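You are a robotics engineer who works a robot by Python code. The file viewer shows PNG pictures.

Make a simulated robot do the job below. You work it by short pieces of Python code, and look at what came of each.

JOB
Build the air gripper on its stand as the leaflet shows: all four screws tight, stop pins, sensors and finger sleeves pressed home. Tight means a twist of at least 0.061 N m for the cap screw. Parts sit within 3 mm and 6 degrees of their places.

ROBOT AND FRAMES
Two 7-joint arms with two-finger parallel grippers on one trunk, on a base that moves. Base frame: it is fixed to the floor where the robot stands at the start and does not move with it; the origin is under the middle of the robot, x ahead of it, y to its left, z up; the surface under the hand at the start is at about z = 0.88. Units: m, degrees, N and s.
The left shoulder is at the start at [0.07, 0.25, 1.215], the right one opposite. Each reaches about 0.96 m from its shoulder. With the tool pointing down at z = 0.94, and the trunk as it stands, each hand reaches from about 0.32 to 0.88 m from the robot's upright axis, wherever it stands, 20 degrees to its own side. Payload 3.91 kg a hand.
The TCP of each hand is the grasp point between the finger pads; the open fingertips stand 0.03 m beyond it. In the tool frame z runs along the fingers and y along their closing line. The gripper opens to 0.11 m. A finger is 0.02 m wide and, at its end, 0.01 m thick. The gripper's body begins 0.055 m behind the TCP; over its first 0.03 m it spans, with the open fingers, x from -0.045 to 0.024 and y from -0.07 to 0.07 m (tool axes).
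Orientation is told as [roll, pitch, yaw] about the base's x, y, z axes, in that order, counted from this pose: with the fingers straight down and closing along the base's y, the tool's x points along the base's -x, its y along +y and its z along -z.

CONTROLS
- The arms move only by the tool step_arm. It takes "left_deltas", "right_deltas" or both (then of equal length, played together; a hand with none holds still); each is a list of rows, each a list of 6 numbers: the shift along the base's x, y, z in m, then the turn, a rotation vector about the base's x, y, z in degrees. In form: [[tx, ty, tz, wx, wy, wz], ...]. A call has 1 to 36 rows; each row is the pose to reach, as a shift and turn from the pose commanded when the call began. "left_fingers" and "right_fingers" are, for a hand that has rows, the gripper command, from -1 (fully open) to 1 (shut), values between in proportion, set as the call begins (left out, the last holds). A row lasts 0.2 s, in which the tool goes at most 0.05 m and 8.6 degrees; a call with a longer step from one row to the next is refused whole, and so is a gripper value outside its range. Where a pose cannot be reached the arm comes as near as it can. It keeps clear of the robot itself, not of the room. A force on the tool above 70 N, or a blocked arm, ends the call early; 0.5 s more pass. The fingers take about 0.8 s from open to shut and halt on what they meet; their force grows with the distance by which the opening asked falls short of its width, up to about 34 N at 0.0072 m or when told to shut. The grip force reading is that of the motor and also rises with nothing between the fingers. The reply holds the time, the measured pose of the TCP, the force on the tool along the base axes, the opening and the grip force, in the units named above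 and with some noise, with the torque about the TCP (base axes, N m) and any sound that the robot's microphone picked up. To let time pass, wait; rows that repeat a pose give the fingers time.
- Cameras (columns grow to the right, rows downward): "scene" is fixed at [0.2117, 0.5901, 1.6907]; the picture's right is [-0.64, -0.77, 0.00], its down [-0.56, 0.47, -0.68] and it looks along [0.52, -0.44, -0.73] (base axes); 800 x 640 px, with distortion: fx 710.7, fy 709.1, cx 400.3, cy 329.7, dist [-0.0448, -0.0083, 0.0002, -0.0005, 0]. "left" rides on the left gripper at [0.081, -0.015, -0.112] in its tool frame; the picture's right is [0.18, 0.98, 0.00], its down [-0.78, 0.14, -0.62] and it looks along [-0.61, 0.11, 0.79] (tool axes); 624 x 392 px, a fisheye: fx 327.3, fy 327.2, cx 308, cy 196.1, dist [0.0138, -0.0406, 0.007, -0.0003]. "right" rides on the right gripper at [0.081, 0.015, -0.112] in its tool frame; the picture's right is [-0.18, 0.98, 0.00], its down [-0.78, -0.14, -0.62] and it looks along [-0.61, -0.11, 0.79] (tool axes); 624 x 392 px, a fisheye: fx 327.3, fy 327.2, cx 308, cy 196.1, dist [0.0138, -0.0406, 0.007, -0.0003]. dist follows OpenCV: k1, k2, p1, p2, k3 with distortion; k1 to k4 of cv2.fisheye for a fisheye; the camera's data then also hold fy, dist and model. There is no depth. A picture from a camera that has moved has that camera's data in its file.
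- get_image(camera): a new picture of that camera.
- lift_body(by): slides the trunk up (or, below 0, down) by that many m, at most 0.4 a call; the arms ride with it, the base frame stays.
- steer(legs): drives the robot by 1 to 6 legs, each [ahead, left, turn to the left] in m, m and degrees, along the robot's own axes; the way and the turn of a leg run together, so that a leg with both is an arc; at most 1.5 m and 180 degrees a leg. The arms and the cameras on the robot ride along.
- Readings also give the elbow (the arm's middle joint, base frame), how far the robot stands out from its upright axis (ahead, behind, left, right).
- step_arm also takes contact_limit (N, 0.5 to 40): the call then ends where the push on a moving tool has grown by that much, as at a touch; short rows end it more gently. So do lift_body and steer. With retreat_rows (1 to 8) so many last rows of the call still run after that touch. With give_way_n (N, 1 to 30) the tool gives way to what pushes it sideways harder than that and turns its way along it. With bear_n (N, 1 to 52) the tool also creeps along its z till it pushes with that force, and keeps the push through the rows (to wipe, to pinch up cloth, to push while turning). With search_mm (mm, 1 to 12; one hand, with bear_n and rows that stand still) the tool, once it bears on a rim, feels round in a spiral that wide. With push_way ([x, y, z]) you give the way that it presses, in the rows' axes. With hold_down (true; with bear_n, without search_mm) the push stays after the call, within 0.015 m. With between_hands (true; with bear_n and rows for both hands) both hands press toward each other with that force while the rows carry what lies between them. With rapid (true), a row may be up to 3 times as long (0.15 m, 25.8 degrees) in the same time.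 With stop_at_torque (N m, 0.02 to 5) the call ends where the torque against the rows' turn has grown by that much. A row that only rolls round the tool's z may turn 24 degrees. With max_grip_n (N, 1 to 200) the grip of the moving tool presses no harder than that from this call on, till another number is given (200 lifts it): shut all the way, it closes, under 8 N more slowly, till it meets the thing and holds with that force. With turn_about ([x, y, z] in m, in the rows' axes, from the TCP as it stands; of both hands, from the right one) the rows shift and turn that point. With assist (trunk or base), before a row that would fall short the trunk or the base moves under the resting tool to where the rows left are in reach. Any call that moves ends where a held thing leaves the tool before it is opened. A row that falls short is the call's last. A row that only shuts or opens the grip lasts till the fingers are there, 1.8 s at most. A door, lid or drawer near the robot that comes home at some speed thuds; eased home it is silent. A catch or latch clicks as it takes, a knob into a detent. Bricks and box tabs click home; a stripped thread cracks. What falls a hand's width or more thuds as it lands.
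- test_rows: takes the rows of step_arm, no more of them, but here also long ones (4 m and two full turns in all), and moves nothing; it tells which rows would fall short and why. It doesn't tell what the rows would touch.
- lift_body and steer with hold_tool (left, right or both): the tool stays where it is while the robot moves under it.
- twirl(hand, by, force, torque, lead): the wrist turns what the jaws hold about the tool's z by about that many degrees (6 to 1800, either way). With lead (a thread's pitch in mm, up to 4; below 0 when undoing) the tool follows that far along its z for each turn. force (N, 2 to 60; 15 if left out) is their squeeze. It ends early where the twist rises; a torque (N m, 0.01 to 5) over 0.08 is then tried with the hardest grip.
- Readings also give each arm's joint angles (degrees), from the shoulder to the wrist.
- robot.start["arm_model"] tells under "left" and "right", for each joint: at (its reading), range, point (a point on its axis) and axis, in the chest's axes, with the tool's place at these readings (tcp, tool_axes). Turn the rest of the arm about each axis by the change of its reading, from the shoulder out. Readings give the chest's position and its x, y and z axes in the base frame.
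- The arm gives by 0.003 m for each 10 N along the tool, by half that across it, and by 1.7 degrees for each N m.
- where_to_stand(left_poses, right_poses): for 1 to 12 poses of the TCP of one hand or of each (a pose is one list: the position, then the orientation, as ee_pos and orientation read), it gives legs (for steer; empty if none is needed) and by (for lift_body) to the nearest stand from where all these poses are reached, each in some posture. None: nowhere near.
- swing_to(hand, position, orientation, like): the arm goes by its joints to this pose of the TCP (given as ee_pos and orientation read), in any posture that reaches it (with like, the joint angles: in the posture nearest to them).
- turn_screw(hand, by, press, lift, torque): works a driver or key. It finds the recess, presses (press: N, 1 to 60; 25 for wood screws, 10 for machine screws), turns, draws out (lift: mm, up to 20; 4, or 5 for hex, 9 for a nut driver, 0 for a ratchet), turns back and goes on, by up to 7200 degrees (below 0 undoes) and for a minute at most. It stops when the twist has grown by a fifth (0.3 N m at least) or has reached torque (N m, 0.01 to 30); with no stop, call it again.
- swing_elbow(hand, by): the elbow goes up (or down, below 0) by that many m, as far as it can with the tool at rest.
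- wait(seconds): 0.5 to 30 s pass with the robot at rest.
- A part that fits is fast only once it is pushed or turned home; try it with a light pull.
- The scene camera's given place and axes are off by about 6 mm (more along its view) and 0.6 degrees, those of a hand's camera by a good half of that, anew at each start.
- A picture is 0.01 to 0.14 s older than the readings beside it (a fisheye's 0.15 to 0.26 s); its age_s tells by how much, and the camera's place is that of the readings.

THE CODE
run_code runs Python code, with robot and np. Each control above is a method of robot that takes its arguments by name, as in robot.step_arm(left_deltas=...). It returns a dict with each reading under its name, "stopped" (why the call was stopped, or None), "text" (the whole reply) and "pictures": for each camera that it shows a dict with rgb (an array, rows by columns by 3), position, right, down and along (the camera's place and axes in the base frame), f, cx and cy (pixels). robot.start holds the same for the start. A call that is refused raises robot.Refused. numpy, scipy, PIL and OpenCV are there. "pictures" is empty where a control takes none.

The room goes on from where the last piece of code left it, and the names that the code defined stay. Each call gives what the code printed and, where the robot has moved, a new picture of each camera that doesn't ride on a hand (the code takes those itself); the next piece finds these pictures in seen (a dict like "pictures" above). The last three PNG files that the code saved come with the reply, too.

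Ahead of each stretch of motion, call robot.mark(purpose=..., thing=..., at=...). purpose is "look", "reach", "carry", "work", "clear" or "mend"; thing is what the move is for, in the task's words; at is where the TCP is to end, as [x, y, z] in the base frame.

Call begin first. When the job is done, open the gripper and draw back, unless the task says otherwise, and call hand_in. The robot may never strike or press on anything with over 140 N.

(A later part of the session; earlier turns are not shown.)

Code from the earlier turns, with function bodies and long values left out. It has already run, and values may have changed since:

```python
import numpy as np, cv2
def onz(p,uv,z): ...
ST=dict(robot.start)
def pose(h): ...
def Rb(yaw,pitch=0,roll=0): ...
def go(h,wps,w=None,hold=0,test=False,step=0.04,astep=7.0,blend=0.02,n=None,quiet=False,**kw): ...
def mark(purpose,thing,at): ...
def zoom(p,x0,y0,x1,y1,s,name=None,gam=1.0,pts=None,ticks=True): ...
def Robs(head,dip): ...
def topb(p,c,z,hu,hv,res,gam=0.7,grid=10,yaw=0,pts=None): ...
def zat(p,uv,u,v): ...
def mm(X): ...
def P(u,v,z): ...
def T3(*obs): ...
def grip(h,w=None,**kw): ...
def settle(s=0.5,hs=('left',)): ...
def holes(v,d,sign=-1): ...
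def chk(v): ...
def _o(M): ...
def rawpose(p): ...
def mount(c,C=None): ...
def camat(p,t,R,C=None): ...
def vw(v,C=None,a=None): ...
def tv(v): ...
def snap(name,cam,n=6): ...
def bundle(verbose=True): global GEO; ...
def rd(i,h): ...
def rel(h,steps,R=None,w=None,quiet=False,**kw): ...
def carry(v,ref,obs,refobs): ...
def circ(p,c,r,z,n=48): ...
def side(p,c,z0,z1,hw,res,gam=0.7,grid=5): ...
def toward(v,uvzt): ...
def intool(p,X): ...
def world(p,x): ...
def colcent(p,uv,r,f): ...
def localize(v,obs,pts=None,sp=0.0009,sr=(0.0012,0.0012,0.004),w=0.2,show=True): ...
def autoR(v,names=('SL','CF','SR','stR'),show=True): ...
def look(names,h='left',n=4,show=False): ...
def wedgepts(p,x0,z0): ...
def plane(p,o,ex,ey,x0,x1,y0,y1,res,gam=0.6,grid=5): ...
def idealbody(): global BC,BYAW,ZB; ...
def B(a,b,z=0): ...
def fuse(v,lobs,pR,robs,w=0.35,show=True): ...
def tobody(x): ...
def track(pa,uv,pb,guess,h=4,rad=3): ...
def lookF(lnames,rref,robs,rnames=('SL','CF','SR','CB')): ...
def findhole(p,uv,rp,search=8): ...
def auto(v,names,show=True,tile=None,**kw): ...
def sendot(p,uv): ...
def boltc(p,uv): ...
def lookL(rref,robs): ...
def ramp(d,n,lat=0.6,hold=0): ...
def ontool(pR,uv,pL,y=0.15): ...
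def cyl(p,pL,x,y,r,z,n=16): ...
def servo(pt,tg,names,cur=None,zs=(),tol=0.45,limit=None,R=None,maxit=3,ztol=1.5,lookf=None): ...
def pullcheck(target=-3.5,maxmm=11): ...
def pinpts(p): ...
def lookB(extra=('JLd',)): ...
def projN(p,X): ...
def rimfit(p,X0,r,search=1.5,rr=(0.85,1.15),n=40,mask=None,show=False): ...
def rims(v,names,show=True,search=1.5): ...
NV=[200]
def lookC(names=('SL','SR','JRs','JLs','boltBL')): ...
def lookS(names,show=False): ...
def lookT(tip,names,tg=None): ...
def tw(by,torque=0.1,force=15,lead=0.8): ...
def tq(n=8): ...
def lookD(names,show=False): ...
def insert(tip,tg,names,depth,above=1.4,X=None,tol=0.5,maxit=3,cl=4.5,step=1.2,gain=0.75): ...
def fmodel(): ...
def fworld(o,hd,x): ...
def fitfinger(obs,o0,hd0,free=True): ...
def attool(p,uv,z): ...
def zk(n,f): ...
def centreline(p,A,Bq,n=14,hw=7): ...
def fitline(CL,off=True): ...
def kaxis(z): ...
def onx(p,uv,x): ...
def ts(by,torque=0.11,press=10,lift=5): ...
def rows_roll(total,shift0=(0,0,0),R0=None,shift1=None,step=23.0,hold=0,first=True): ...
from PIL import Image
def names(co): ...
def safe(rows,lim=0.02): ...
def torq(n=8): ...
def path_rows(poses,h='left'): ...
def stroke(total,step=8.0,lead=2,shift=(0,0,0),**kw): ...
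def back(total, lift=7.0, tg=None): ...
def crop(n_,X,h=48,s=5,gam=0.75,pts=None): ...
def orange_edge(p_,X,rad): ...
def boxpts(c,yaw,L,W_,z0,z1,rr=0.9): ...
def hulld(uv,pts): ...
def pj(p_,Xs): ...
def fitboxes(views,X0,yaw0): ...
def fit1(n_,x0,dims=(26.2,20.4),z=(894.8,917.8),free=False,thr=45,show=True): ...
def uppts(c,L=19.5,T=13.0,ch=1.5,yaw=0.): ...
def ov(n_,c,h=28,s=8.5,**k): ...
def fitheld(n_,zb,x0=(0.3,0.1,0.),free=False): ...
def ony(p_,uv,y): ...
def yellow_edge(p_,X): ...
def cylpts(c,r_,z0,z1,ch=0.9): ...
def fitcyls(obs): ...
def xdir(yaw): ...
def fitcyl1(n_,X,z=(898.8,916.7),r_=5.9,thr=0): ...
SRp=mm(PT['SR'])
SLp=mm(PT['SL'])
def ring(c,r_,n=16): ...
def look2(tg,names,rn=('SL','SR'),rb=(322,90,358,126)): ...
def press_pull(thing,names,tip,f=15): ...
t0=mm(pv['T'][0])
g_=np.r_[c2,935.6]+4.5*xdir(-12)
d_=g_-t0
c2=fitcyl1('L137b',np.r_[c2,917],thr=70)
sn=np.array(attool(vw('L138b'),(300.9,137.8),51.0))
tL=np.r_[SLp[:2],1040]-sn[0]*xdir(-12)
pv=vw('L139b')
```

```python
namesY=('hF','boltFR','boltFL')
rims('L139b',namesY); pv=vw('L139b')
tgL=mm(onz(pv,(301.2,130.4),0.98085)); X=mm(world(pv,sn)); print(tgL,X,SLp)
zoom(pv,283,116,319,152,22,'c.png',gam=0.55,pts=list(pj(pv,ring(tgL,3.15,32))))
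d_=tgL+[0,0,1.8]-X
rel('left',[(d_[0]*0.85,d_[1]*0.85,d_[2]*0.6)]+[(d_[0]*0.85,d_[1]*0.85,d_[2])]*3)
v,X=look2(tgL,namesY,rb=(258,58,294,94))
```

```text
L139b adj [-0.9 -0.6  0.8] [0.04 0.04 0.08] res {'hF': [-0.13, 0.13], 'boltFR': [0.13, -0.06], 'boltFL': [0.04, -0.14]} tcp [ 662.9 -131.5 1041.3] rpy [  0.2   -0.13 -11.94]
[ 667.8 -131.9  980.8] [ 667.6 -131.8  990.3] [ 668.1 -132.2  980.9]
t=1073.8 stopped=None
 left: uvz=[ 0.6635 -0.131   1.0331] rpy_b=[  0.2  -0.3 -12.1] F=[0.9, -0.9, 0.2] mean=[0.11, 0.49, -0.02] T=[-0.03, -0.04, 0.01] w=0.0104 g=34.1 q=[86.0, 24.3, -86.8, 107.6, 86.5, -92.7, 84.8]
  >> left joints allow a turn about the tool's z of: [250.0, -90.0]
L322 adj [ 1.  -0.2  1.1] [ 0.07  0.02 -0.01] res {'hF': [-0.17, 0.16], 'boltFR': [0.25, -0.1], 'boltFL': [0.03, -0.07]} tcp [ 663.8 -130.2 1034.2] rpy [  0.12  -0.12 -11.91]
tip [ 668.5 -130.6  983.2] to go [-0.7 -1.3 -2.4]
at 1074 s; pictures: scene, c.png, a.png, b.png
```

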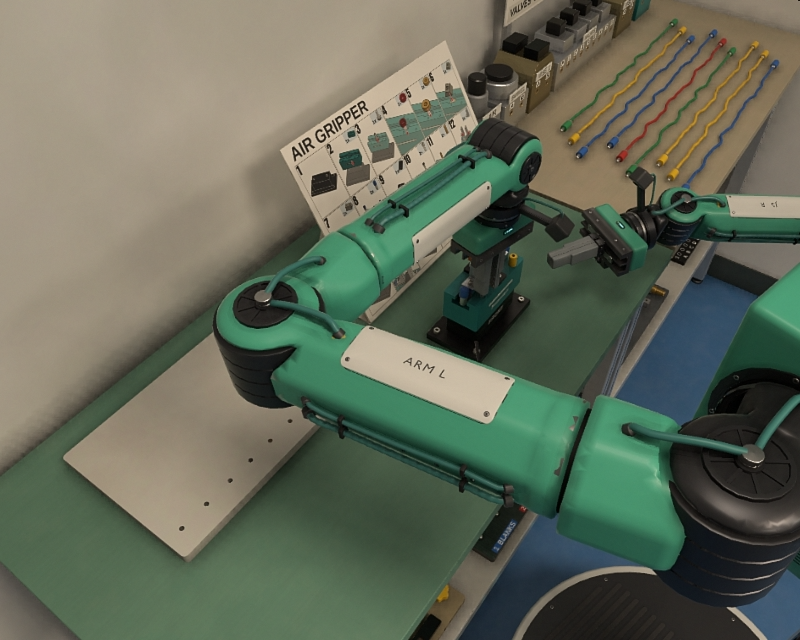

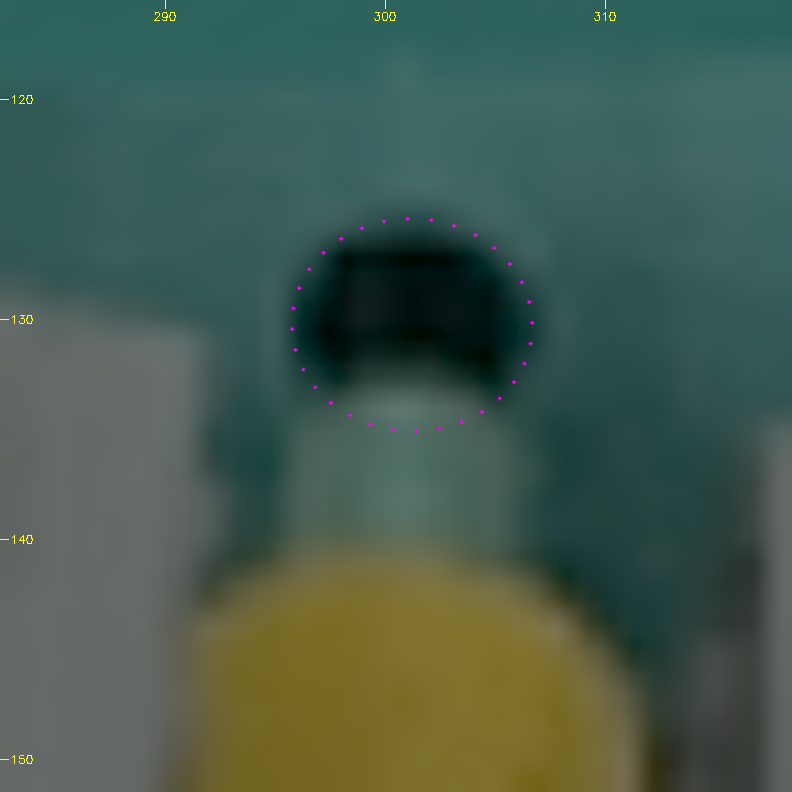

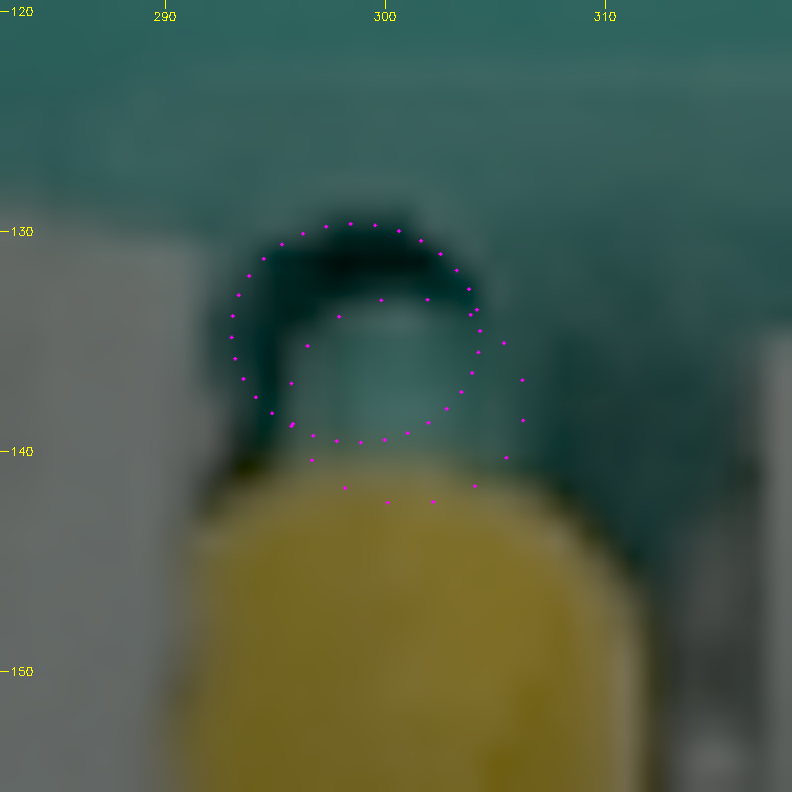

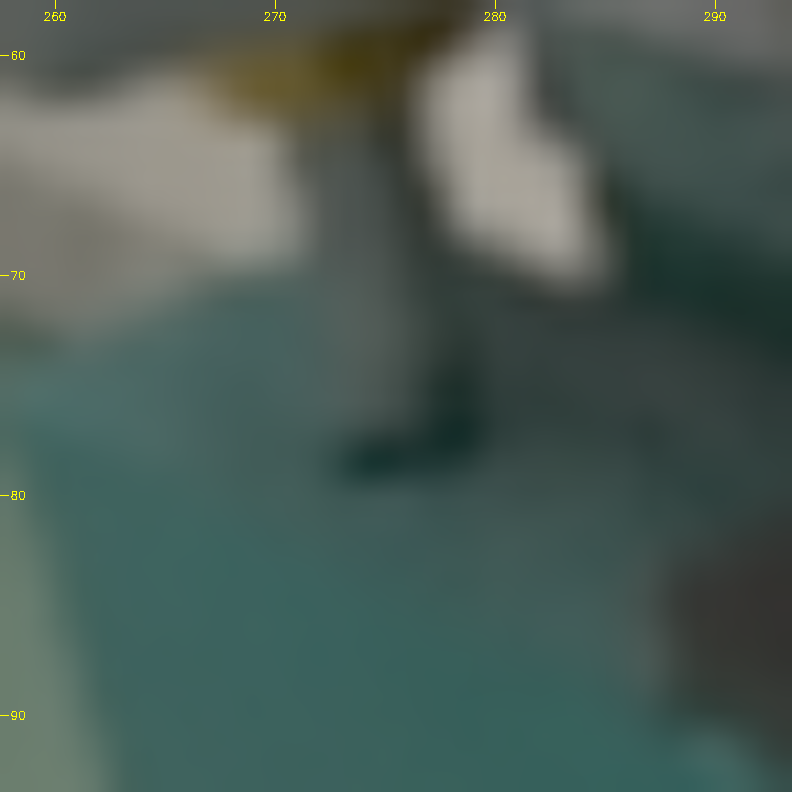

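```python
tgL=np.array([667.85,-131.75,980.85]); sn=np.array([-4.5,0.35,51.0])
rel('left',[(-0.55,-0.85,-1.0)]*3)
v,X=look2(tgL,namesY,rb=(258,58,294,94))
```

```text
t=1074.5 stopped=None
 left: uvz=[ 0.664  -0.1314  1.0307] rpy_b=[  0.2  -0.3 -12.1] F=[-0.4, 0.2, -0.5] mean=[-0.12, 0.07, -0.62] T=[0.01, -0.01, 0.0] w=0.0104 g=33.2 q=[85.9, 24.2, -86.8, 107.6, 86.4, -92.6, 84.9]
  >> left joints allow a turn about the tool's z of: [250.0, -90.0]
L323 adj [-0.3 -0.   1.9] [ 0.04  0.06 -0.  ] res {'hF': [-0.09, 0.21], 'boltFR': [0.11, -0.14], 'boltFL': [0.03, -0.14]} tcp [ 662.7 -131.2 1033.1] rpy [  0.24  -0.05 -11.98]
tip [ 667.3 -131.6  982.1] to go [ 0.55 -0.15 -1.25]
at 1075 s; pictures: scene, a.png, b.png
```

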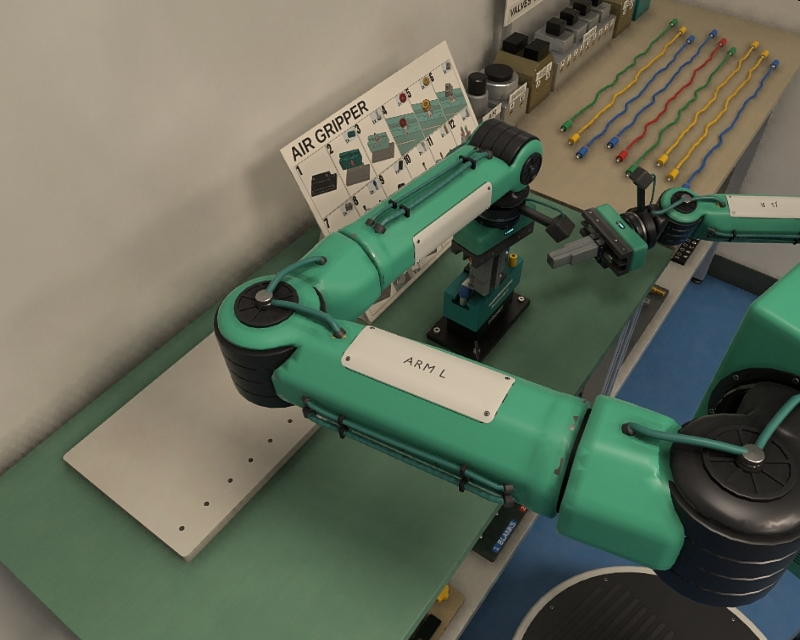

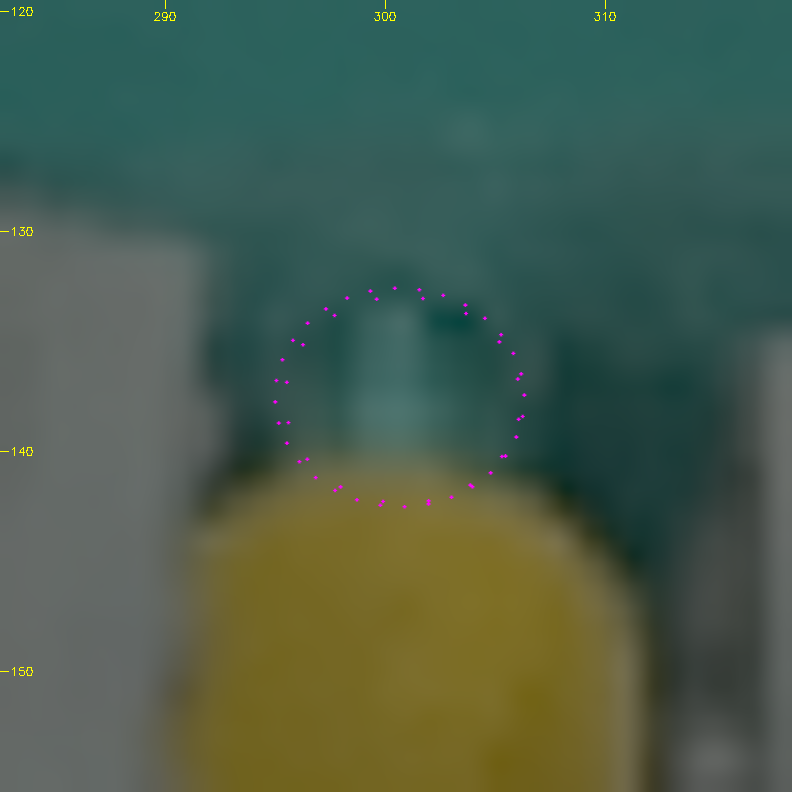

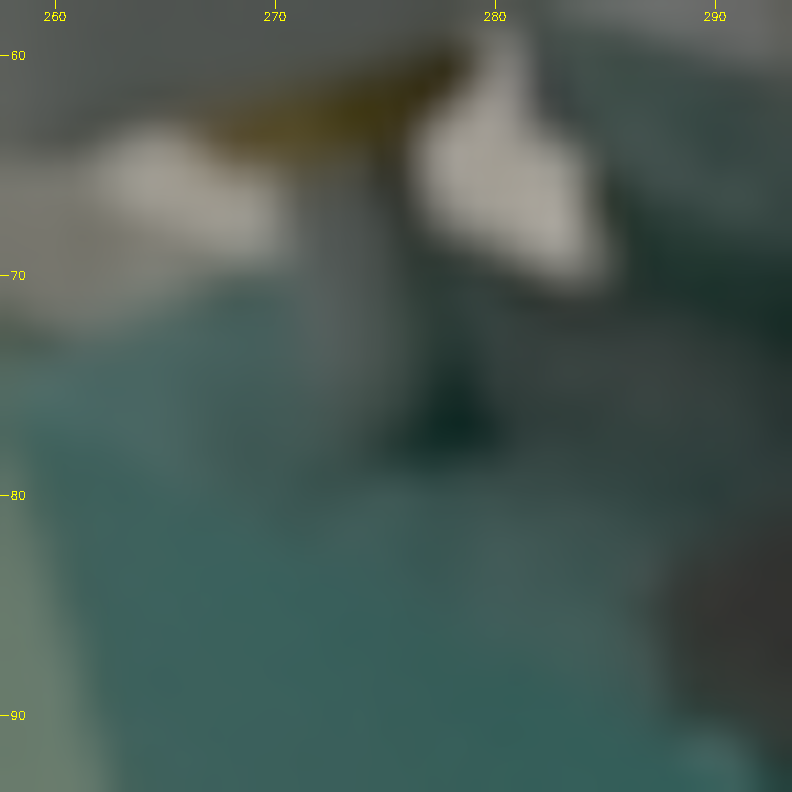

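```python
r=rel('left',[(0.6,-0.05,-z) for z in (0.1,0.7,1.6,2.8,4.2,6.2,8.5,10.5,12.5,14,15.5,17,18.5)],contact_limit=6)
NV[0]+=1; v='L%d'%NV[0]; snap(v,'left',n=8); rims(v,namesY); pv=vw(v); X=mm(world(pv,sn)); print(X, 980.85-X[2])
snap('R140','right',n=8); zoom(vw('R140'),240,30,320,100,11,'b.png',gam=0.7)
zoom(pv,270,100,340,190,10,'a.png',gam=0.7)
```

```text
t=1077.5 stopped=stopped in row 12 (left hand): the force on the tool changed by as much as was asked; the commanded pose now lies on the row's line, as far along as the tool got
 left: uvz=[ 0.664  -0.1294  1.0189] rpy_b=[  0.1  -0.2 -12.1] F=[-2.6, 0.5, -0.9] mean=None T=[-0.04, 0.09, 0.01] w=0.0104 g=34.1 q=[84.7, 24.1, -87.5, 107.3, 85.1, -91.8, 84.7]
  >> left joints allow a turn about the tool's z of: [250.0, -90.0]
  >> heard: snap
  >> stopped in row 12 (left hand): the force on the tool changed by as much as was asked; the commanded pose now lies on the row's line, as far along as the tool got
L324 adj [-0.7 -0.8  0.8] [ 0.05  0.02 -0.11] res {'hF': [-0.14, 0.07], 'boltFR': [0.12, -0.07], 'boltFL': [0.05, -0.04]} tcp [ 662.8 -131.2 1019.2] rpy [  0.18  -0.03 -12.04]
[ 667.3 -131.6  968.2] 12.649999999999977
at 1077 s; pictures: scene, b.png, a.png
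```

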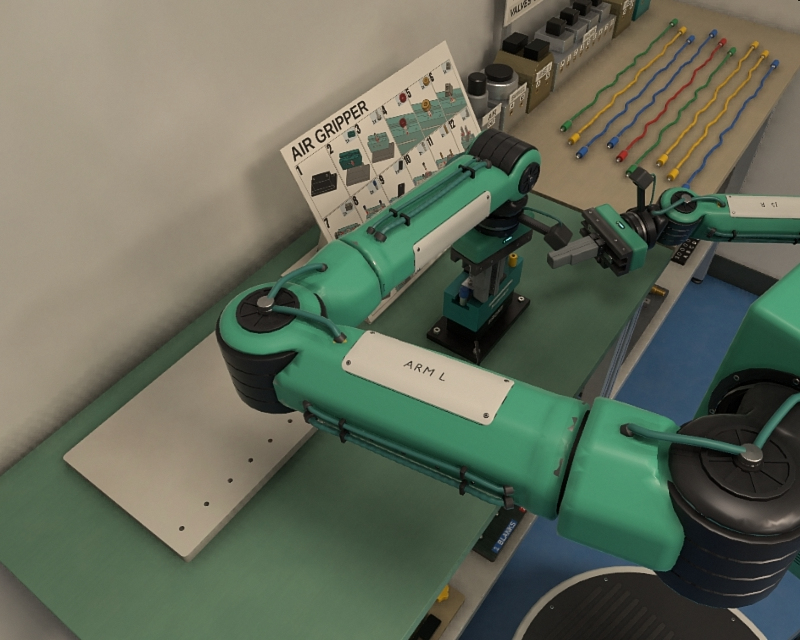

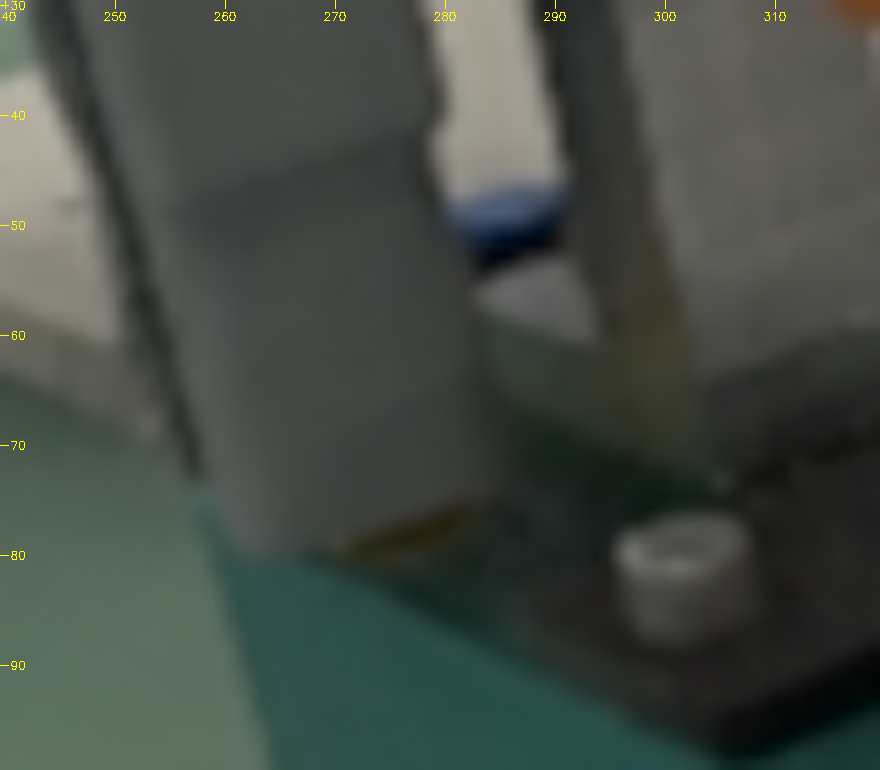

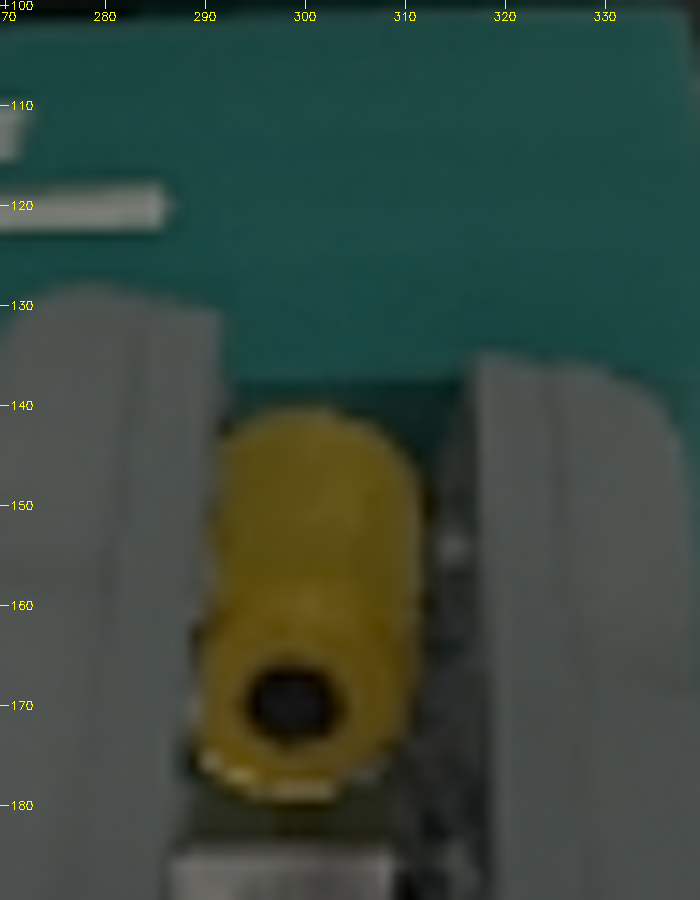

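```python
v,X=press_pull('sensor',namesY,sn,f=16)
zoom(vw(v),270,100,340,190,10,'a.png',gam=0.7)
```

```text
t=1079.0 stopped=None
 left: uvz=[ 0.664  -0.1292  1.0188] rpy_b=[ -0.   -0.3 -12.1] F=[-4.1, 0.8, 14.7] mean=[-3.62, 0.57, 14.45] T=[0.03, 0.12, 0.01] w=0.0104 g=34.0 q=[84.5, 24.2, -87.4, 107.1, 85.0, -91.7, 84.4]
  >> left joints allow a turn about the tool's z of: [250.0, -90.0]
L325 adj [-1.4 -1.4  1. ] [ 0.07  0.04 -0.03] res {'hF': [-0.21, 0.12], 'boltFR': [0.21, -0.09], 'boltFL': [0.06, -0.11]} tcp [ 662.6 -131.  1019.3] rpy [  0.1   -0.12 -11.96]
tip [ 667.2 -131.5  968.4] 
t=1080.3 stopped=None
 left: uvz=[ 0.664  -0.1315  1.0179] rpy_b=[  0.1  -0.2 -12.1] F=[-0.9, 0.9, -4.2] mean=[-1.7, 0.37, -2.98] T=[-0.02, 0.08, -0.04] w=0.0104 g=33.9 q=[84.5, 24.2, -87.3, 107.3, 85.1, -91.9, 84.6]
  >> left joints allow a turn about the tool's z of: [250.0, -90.0]
L326 adj [-0.2  0.1  1. ] [ 0.11 -0.01 -0.07] res {'hF': [-0.23, 0.02], 'boltFR': [0.18, -0.01], 'boltFL': [0.16, 0.0]} tcp [ 663.5 -131.2 1018.8] rpy [  0.23  -0.02 -12.02]
tip [ 668.1 -131.6  967.8]
at 1080 s; pictures: scene, a.png
```

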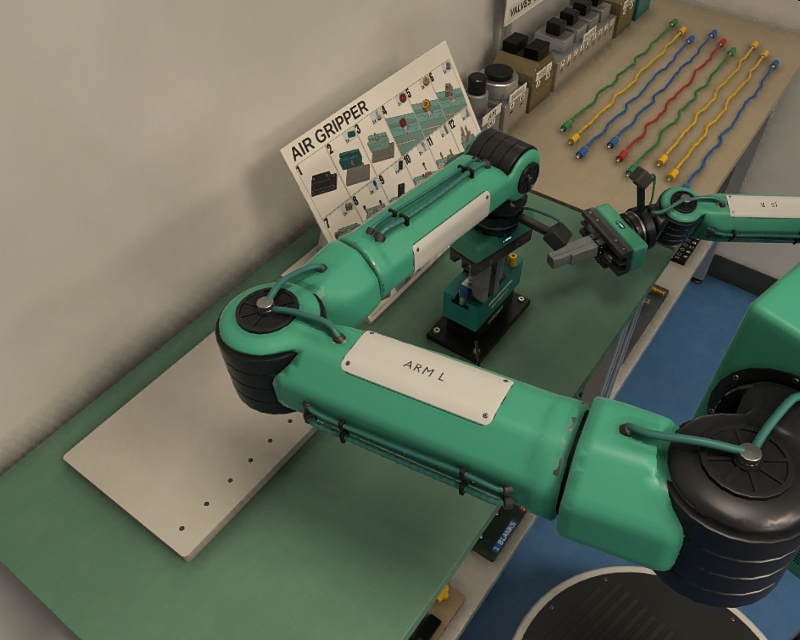

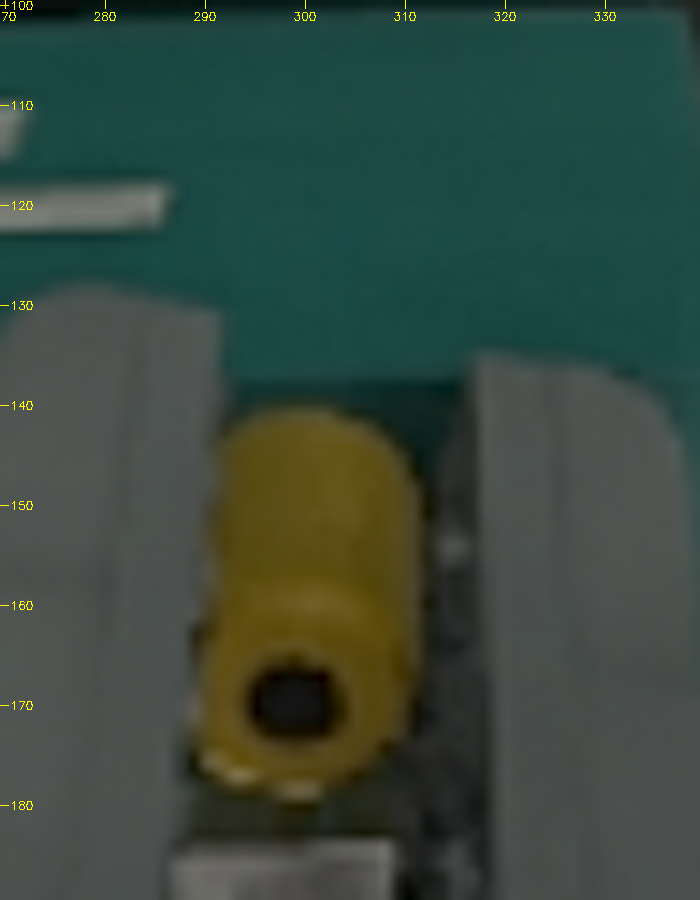

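```python
p0,Rc=pose('left')
end=P(600,-90,1190)
mark('clear','sensor',end)
rel('left',[(0,0,-0.8),(0,0,-0.8),(-0.5,0,5),(-2,0,16),(-9,2,30)],w=0.0195)
go('left',[(P(640,-122,1080),None),(end,Rb(-20))],hold=2,w=0.07)
snap('L141b','left',n=16); snap('R141b','right',n=16)
Image.fromarray(vw('L141b')['rgb']).resize((1248,784),Image.LANCZOS).save('a.png')
zoom(vw('R141b'),240,0,450,250,4.5,'b.png',gam=0.7)
```

```text
t=1082.1 stopped=None
 left: uvz=[ 0.6555 -0.1302  1.0491] rpy_b=[  0.1  -0.2 -12.1] F=[0.1, -1.1, -0.4] mean=None T=[-0.01, -0.04, -0.02] w=0.0198 g=0.1 q=[86.6, 24.2, -85.2, 108.8, 87.9, -94.3, 86.0]
  >> left joints allow a turn about the tool's z of: [250.0, -90.0]
t=1083.5 stopped=None
 left: uvz=[ 0.6014 -0.0897  1.191 ] rpy_b=[  0.2   0.2 -19.7] F=[-0.4, -0.6, 0.1] mean=[-0.26, 0.34, -0.03] T=[-0.03, 0.03, -0.03] w=0.0698 g=0.0 q=[100.7, 27.8, -77.9, 116.7, 106.3, -100.9, 85.6]
  >> left joints allow a turn about the tool's z of: [260.0, -90.0]
at 1084 s; pictures: scene, a.png, b.png
```

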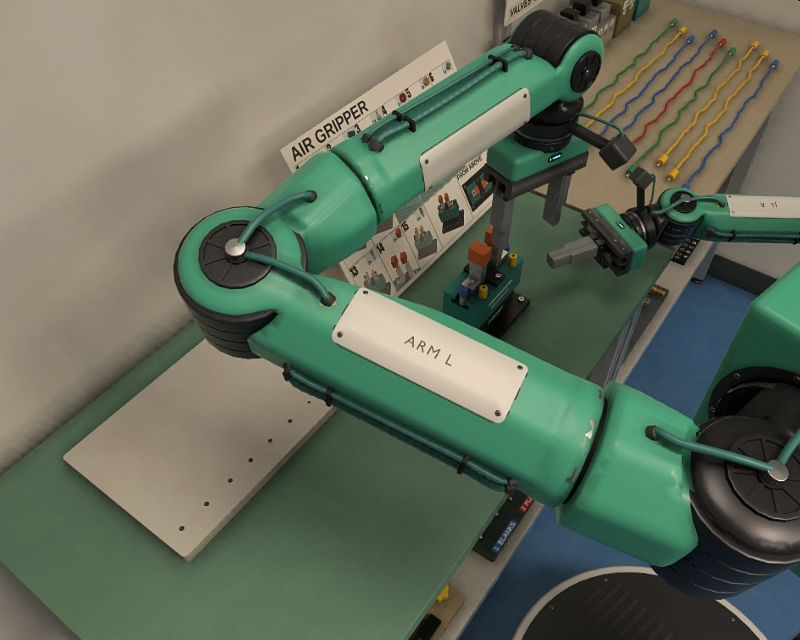

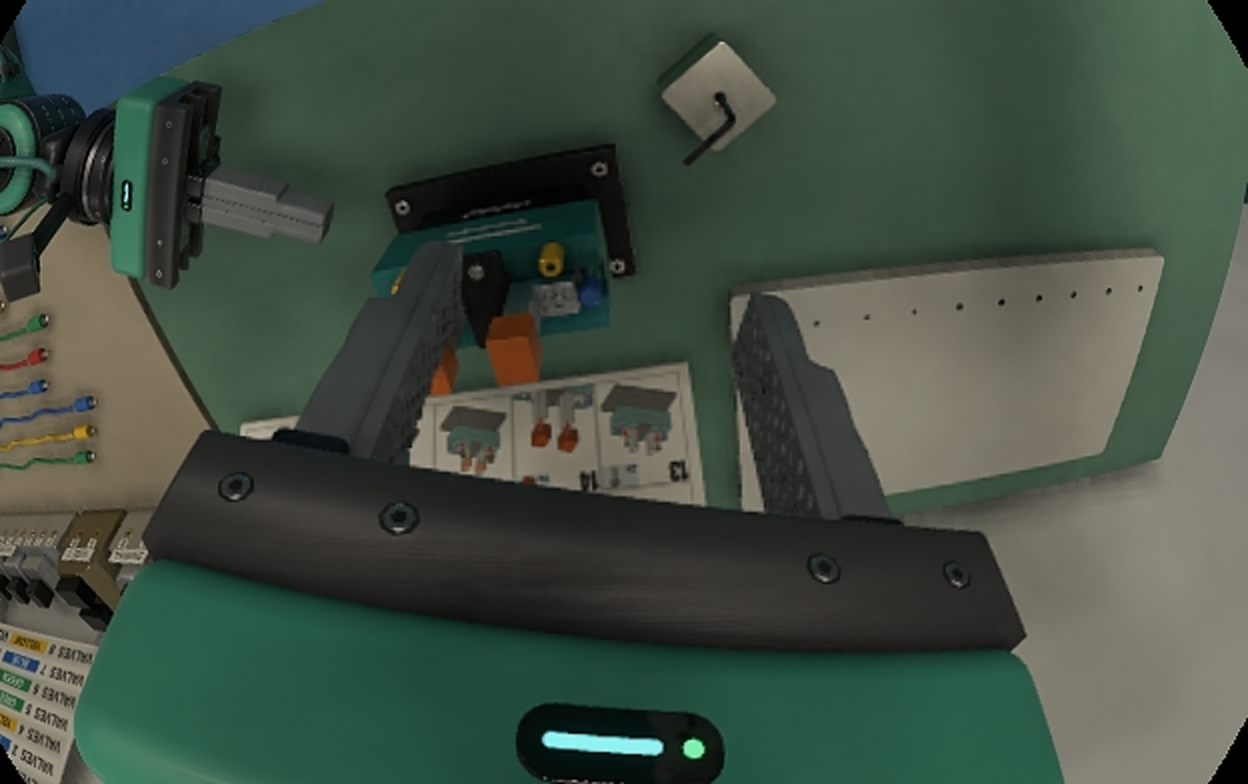

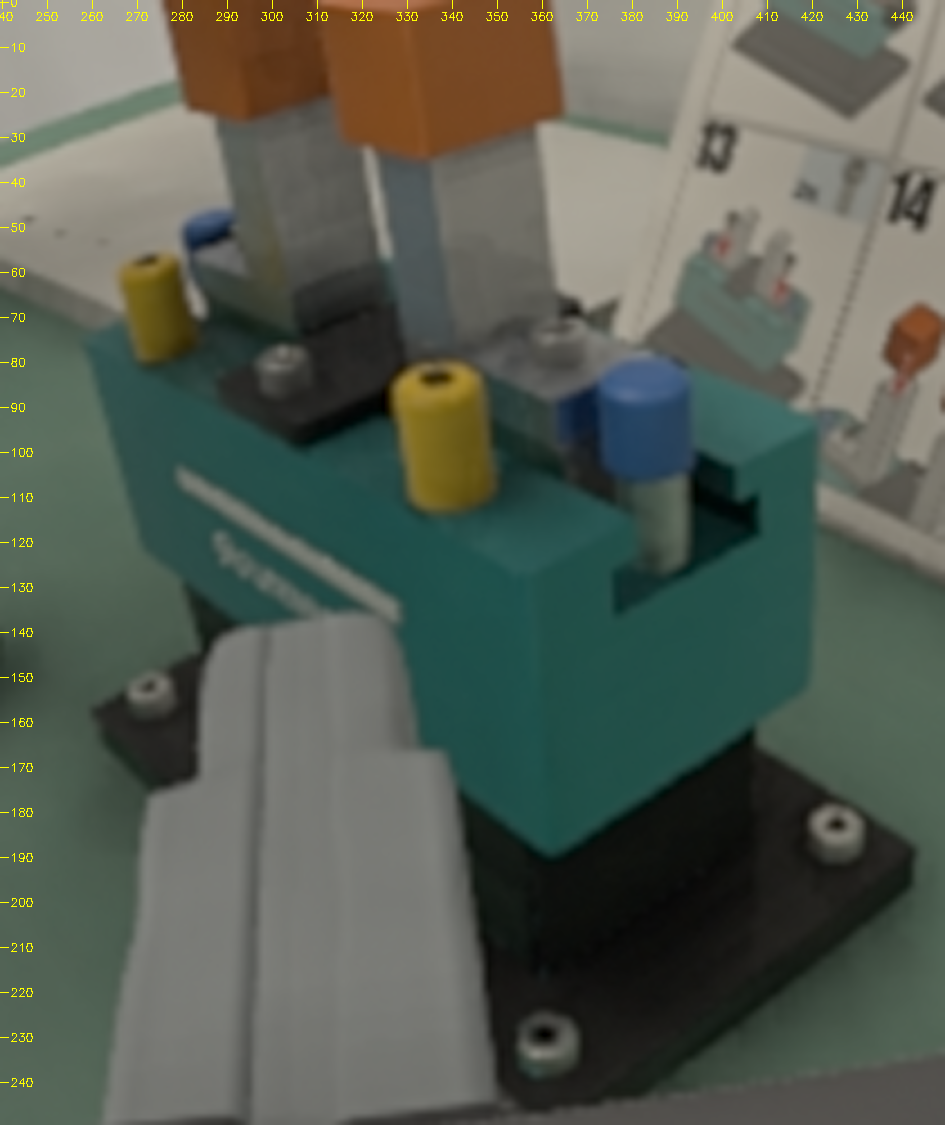

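```python
localize('R141b',{'hF':(302.3,80.0),'boltFR':(361.0,229.0),'boltBR':(425.5,183.0),'boltFL':(273.0,152.0)})
pr=vw('R141b')
pts=[]
for c in (SLp,SRp):
    pts+=list(pj(pr,ring([c[0],c[1],980.85],5.9,12)))+list(pj(pr,ring([c[0],c[1],998.0],5.9,12)))
for c in ((690.8,-197.4),(690.4,-151.5)):
    pts+=list(pj(pr,[[c[0]+sx*13.3,c[1]+sy*10.2,1026.0] for sx in(-1,1) for sy in(-1,1)]))
zoom(pr,255,0,405,130,8,'b.png',gam=0.7,pts=pts)
s0=robot.start['pictures']['scene']['rgb']; s1_=robot.get_image(camera='scene')['pictures']['scene']['rgb']
Image.fromarray(np.hstack([s0,s1_])).save('a.png')
Image.fromarray(np.hstack([s0[300:440,420:540],s1_[300:440,420:540]])).resize((1440,840),Image.LANCZOS).save('c.png')
```

```text
R141b adj [-0.3 -0.9 -0.1] [-0.07  0.    0.18] res {'hF': [0.09, -0.22], 'boltFR': [-0.12, 0.25], 'boltBR': [-0.06, -0.39], 'boltFL': [0.13, 0.63]} tcp [ 606.5 -275.5  991.8] rpy [  -1.62   84.13 -124.18]
at 1084 s; pictures: b.png, a.png, c.png
```

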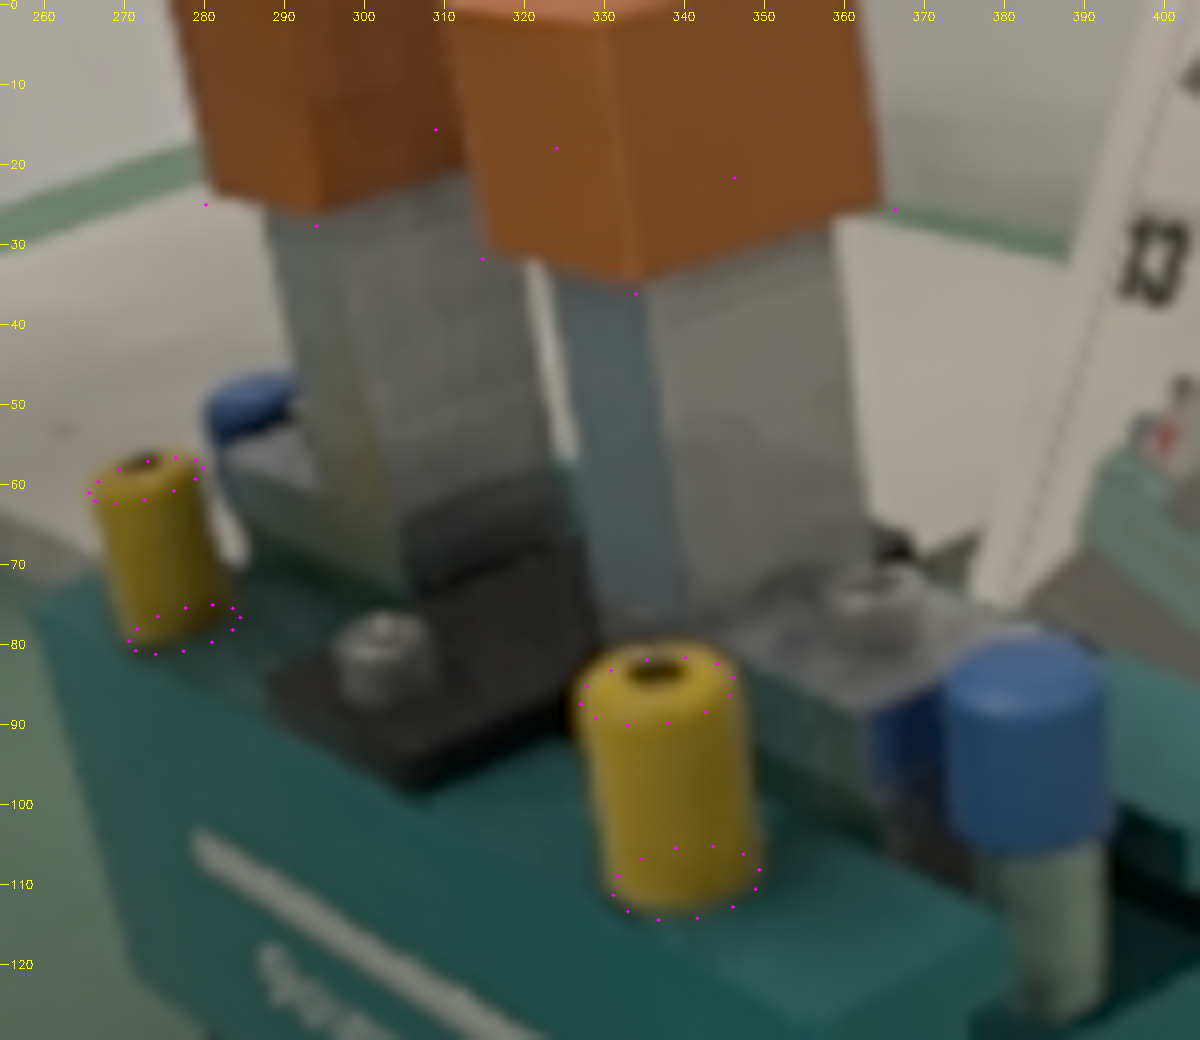

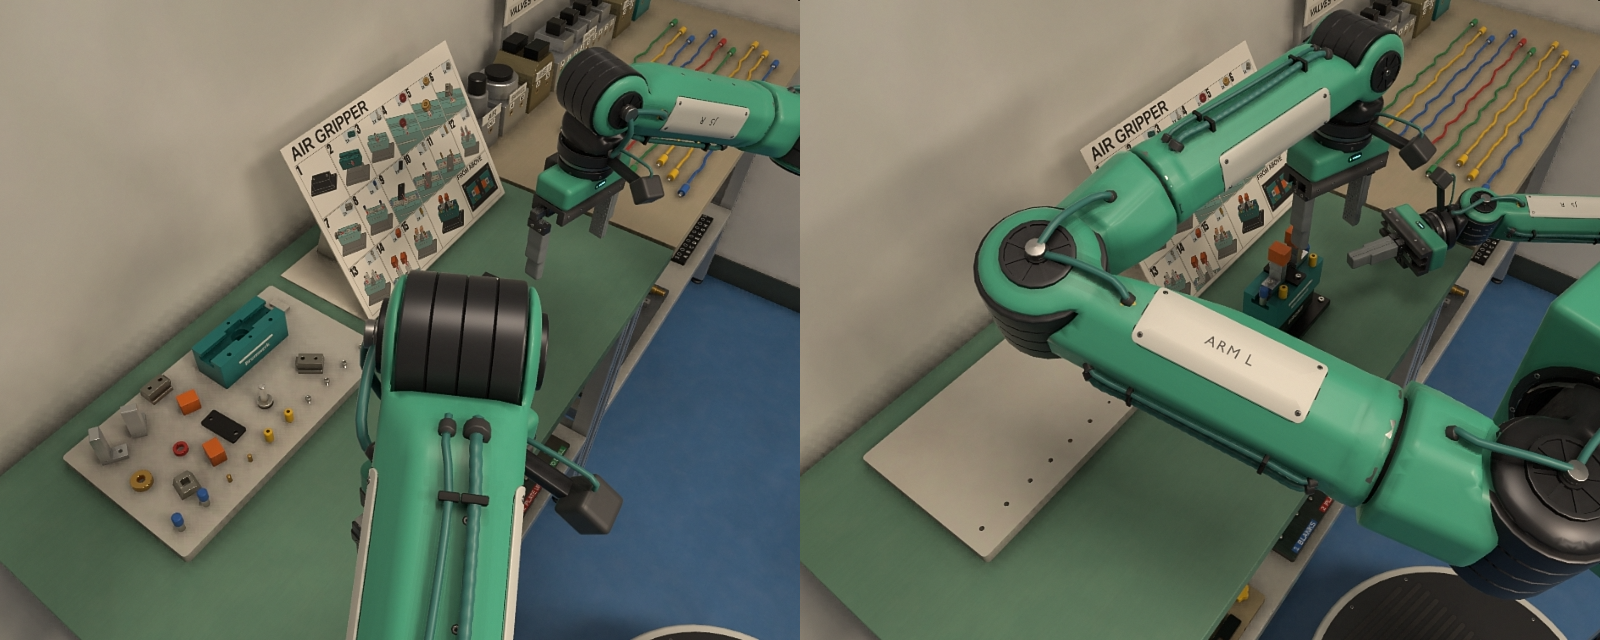

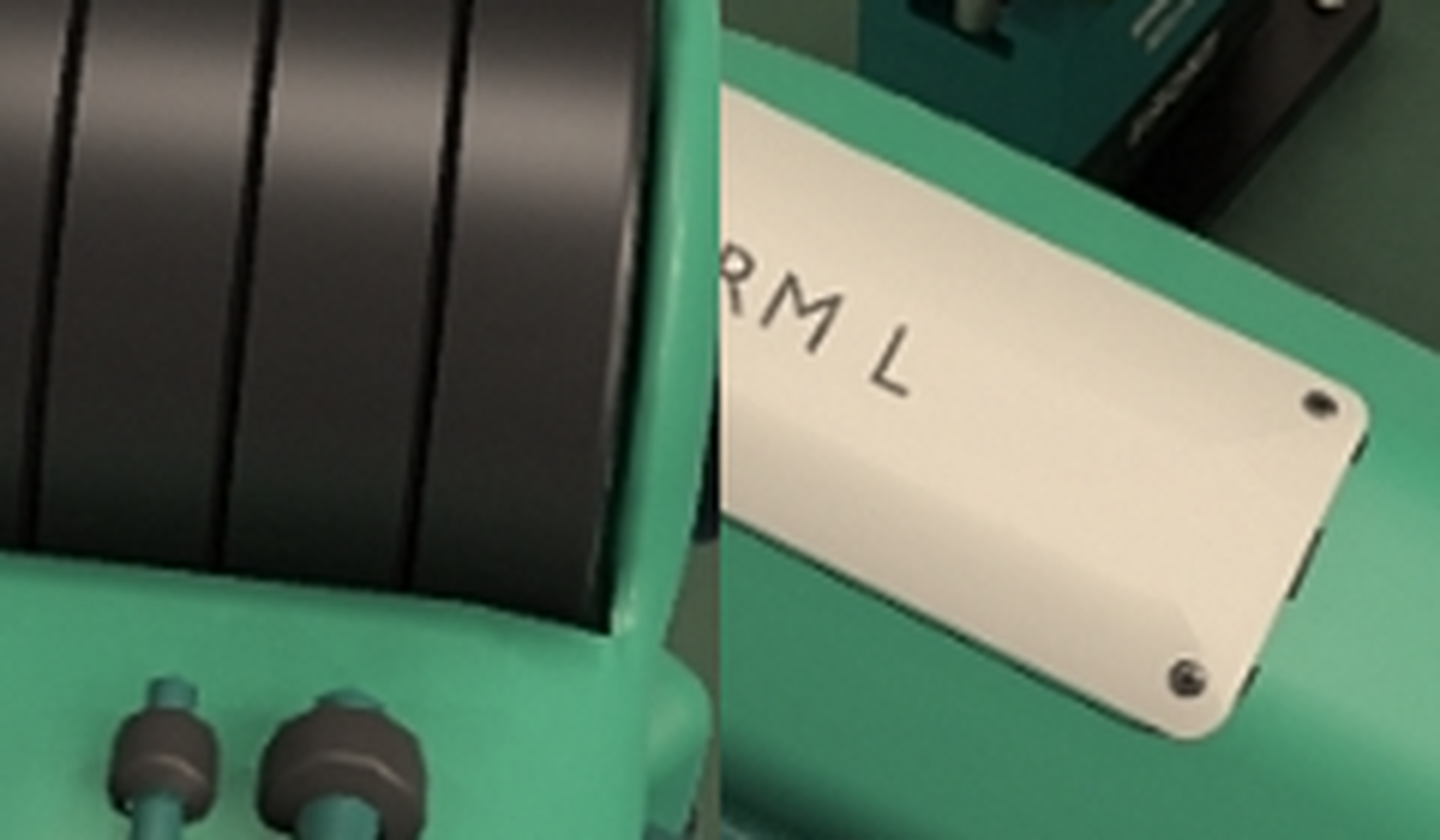

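```python
pv=vw('L141b')
k1=mm(onz(pv,(366.0,59.0),0.9935)); k2=mm(onz(pv,(343.5,81.0),0.9935)); print(k1,k2,np.degrees(np.arctan2(*(k2-k1)[1::-1])))
pR,RR=pose('right'); back_=pR-RR[:,2]*0.09+np.array([0,0,0.06]); print(mm(pR),mm(back_))
mark('clear','air gripper',back_)
go('right',[(back_,None)],hold=2,test=True)
```

```text
[605.4 -30.9 993.5] [625.  -54.8 993.5] -50.64538057800495
[ 605.6 -275.7  991.9] [ 557.2 -351.1 1061.2]
6 rows; every row is in reach
at 1084 s; pictures: scene
```

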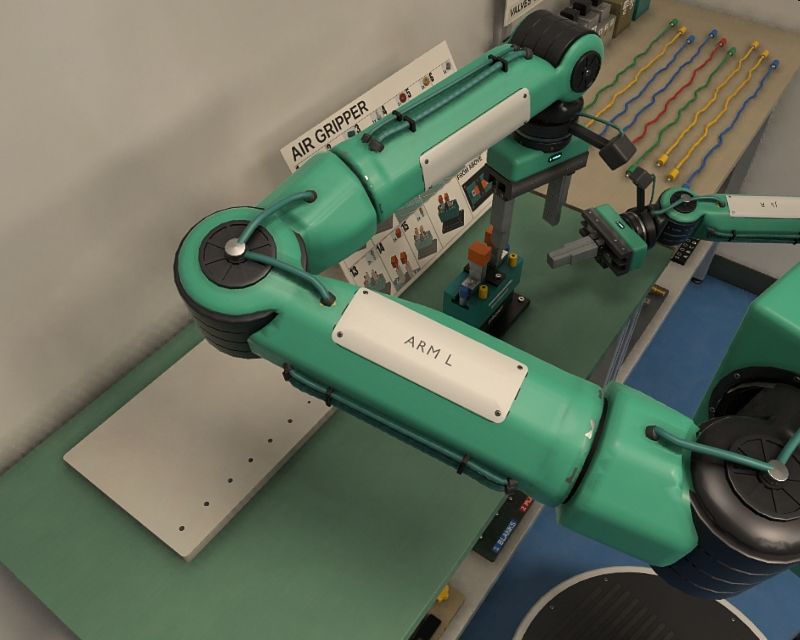

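```python
go('right',[(back_,None)],hold=2,w=0.06)
snap('R142b','right',n=12)
zoom(vw('R142b'),200,0,450,220,5,'b.png',gam=0.75)
```

```text
t=1084.8 stopped=None
 right: uvz=[ 0.5591 -0.3494  1.0611] rpy_b=[  -1.2   84.  -124. ] F=[-0.3, -0.1, 0.7] mean=[-0.21, 0.11, -0.15] T=[-0.03, -0.04, 0.0] w=0.0596 g=0.0 q=[9.2, 69.3, -25.7, 126.3, -38.2, 28.9, -79.1]
  >> right joints allow a turn about the tool's z of: [320.0, -120.0]
at 1085 s; pictures: scene, b.png
```

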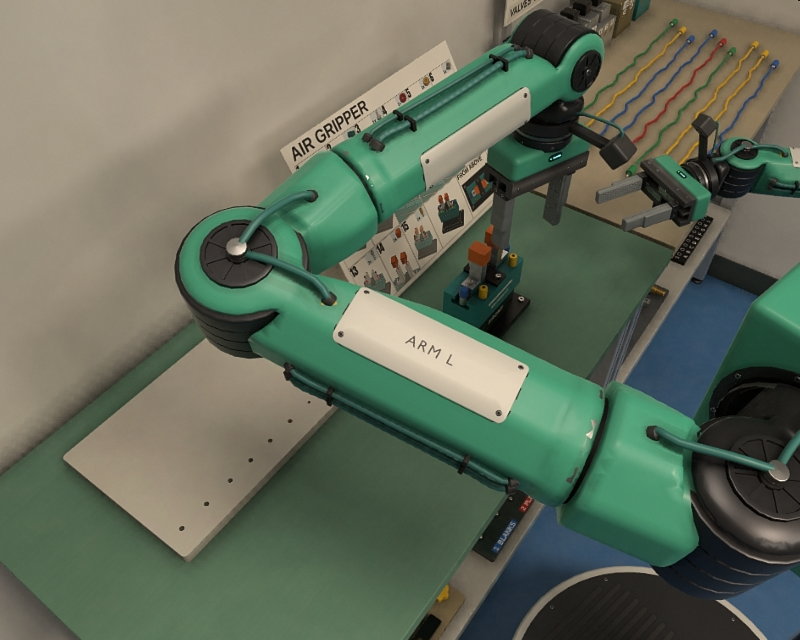

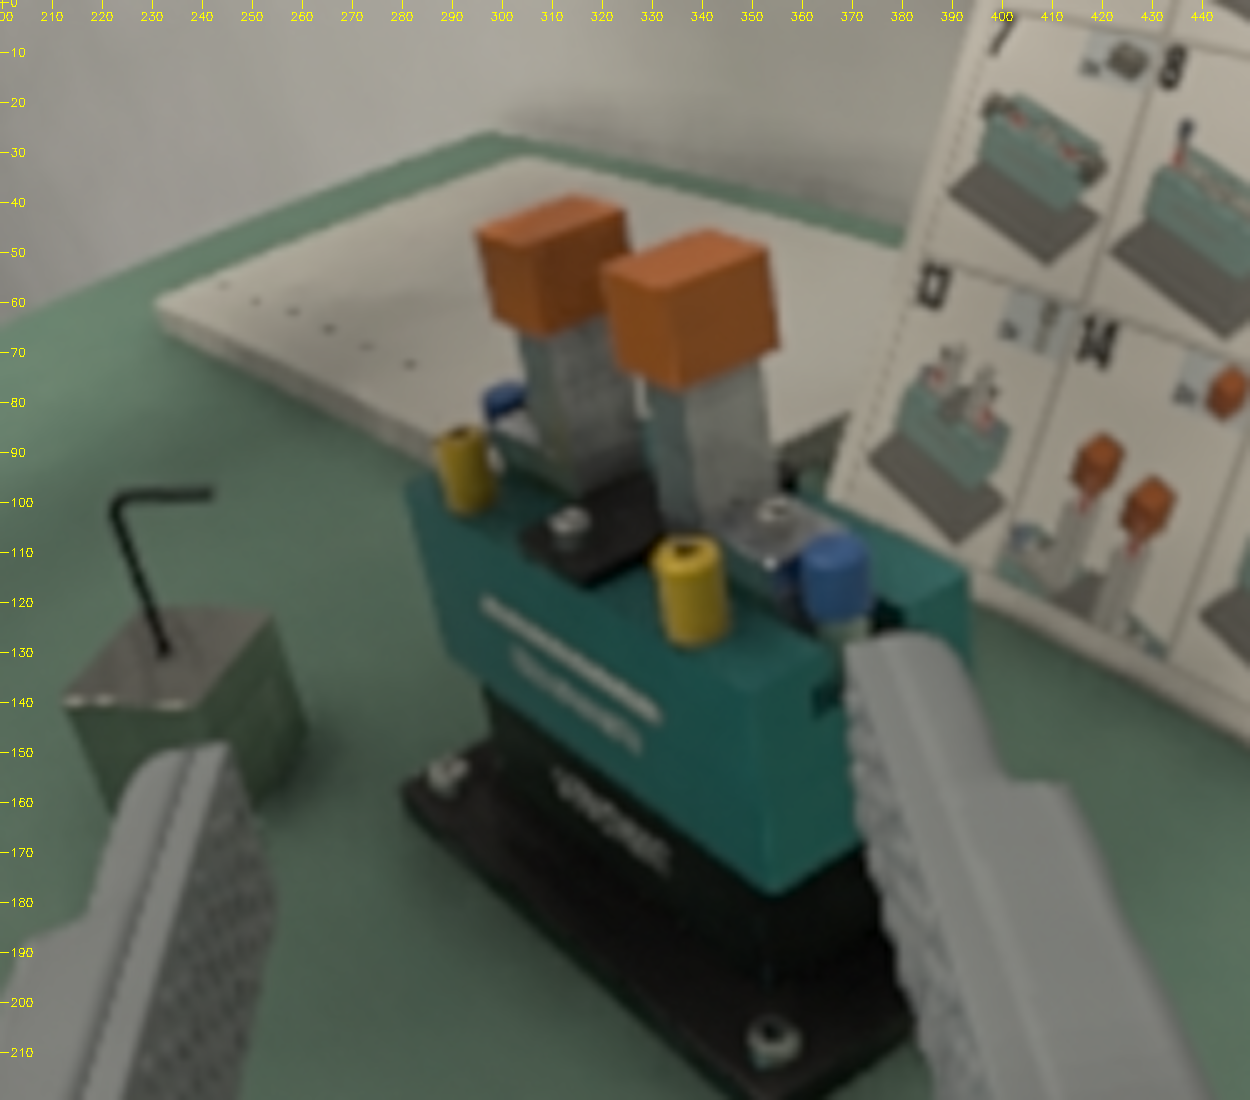

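Request:
hand_in()

```text
Handed in.
```

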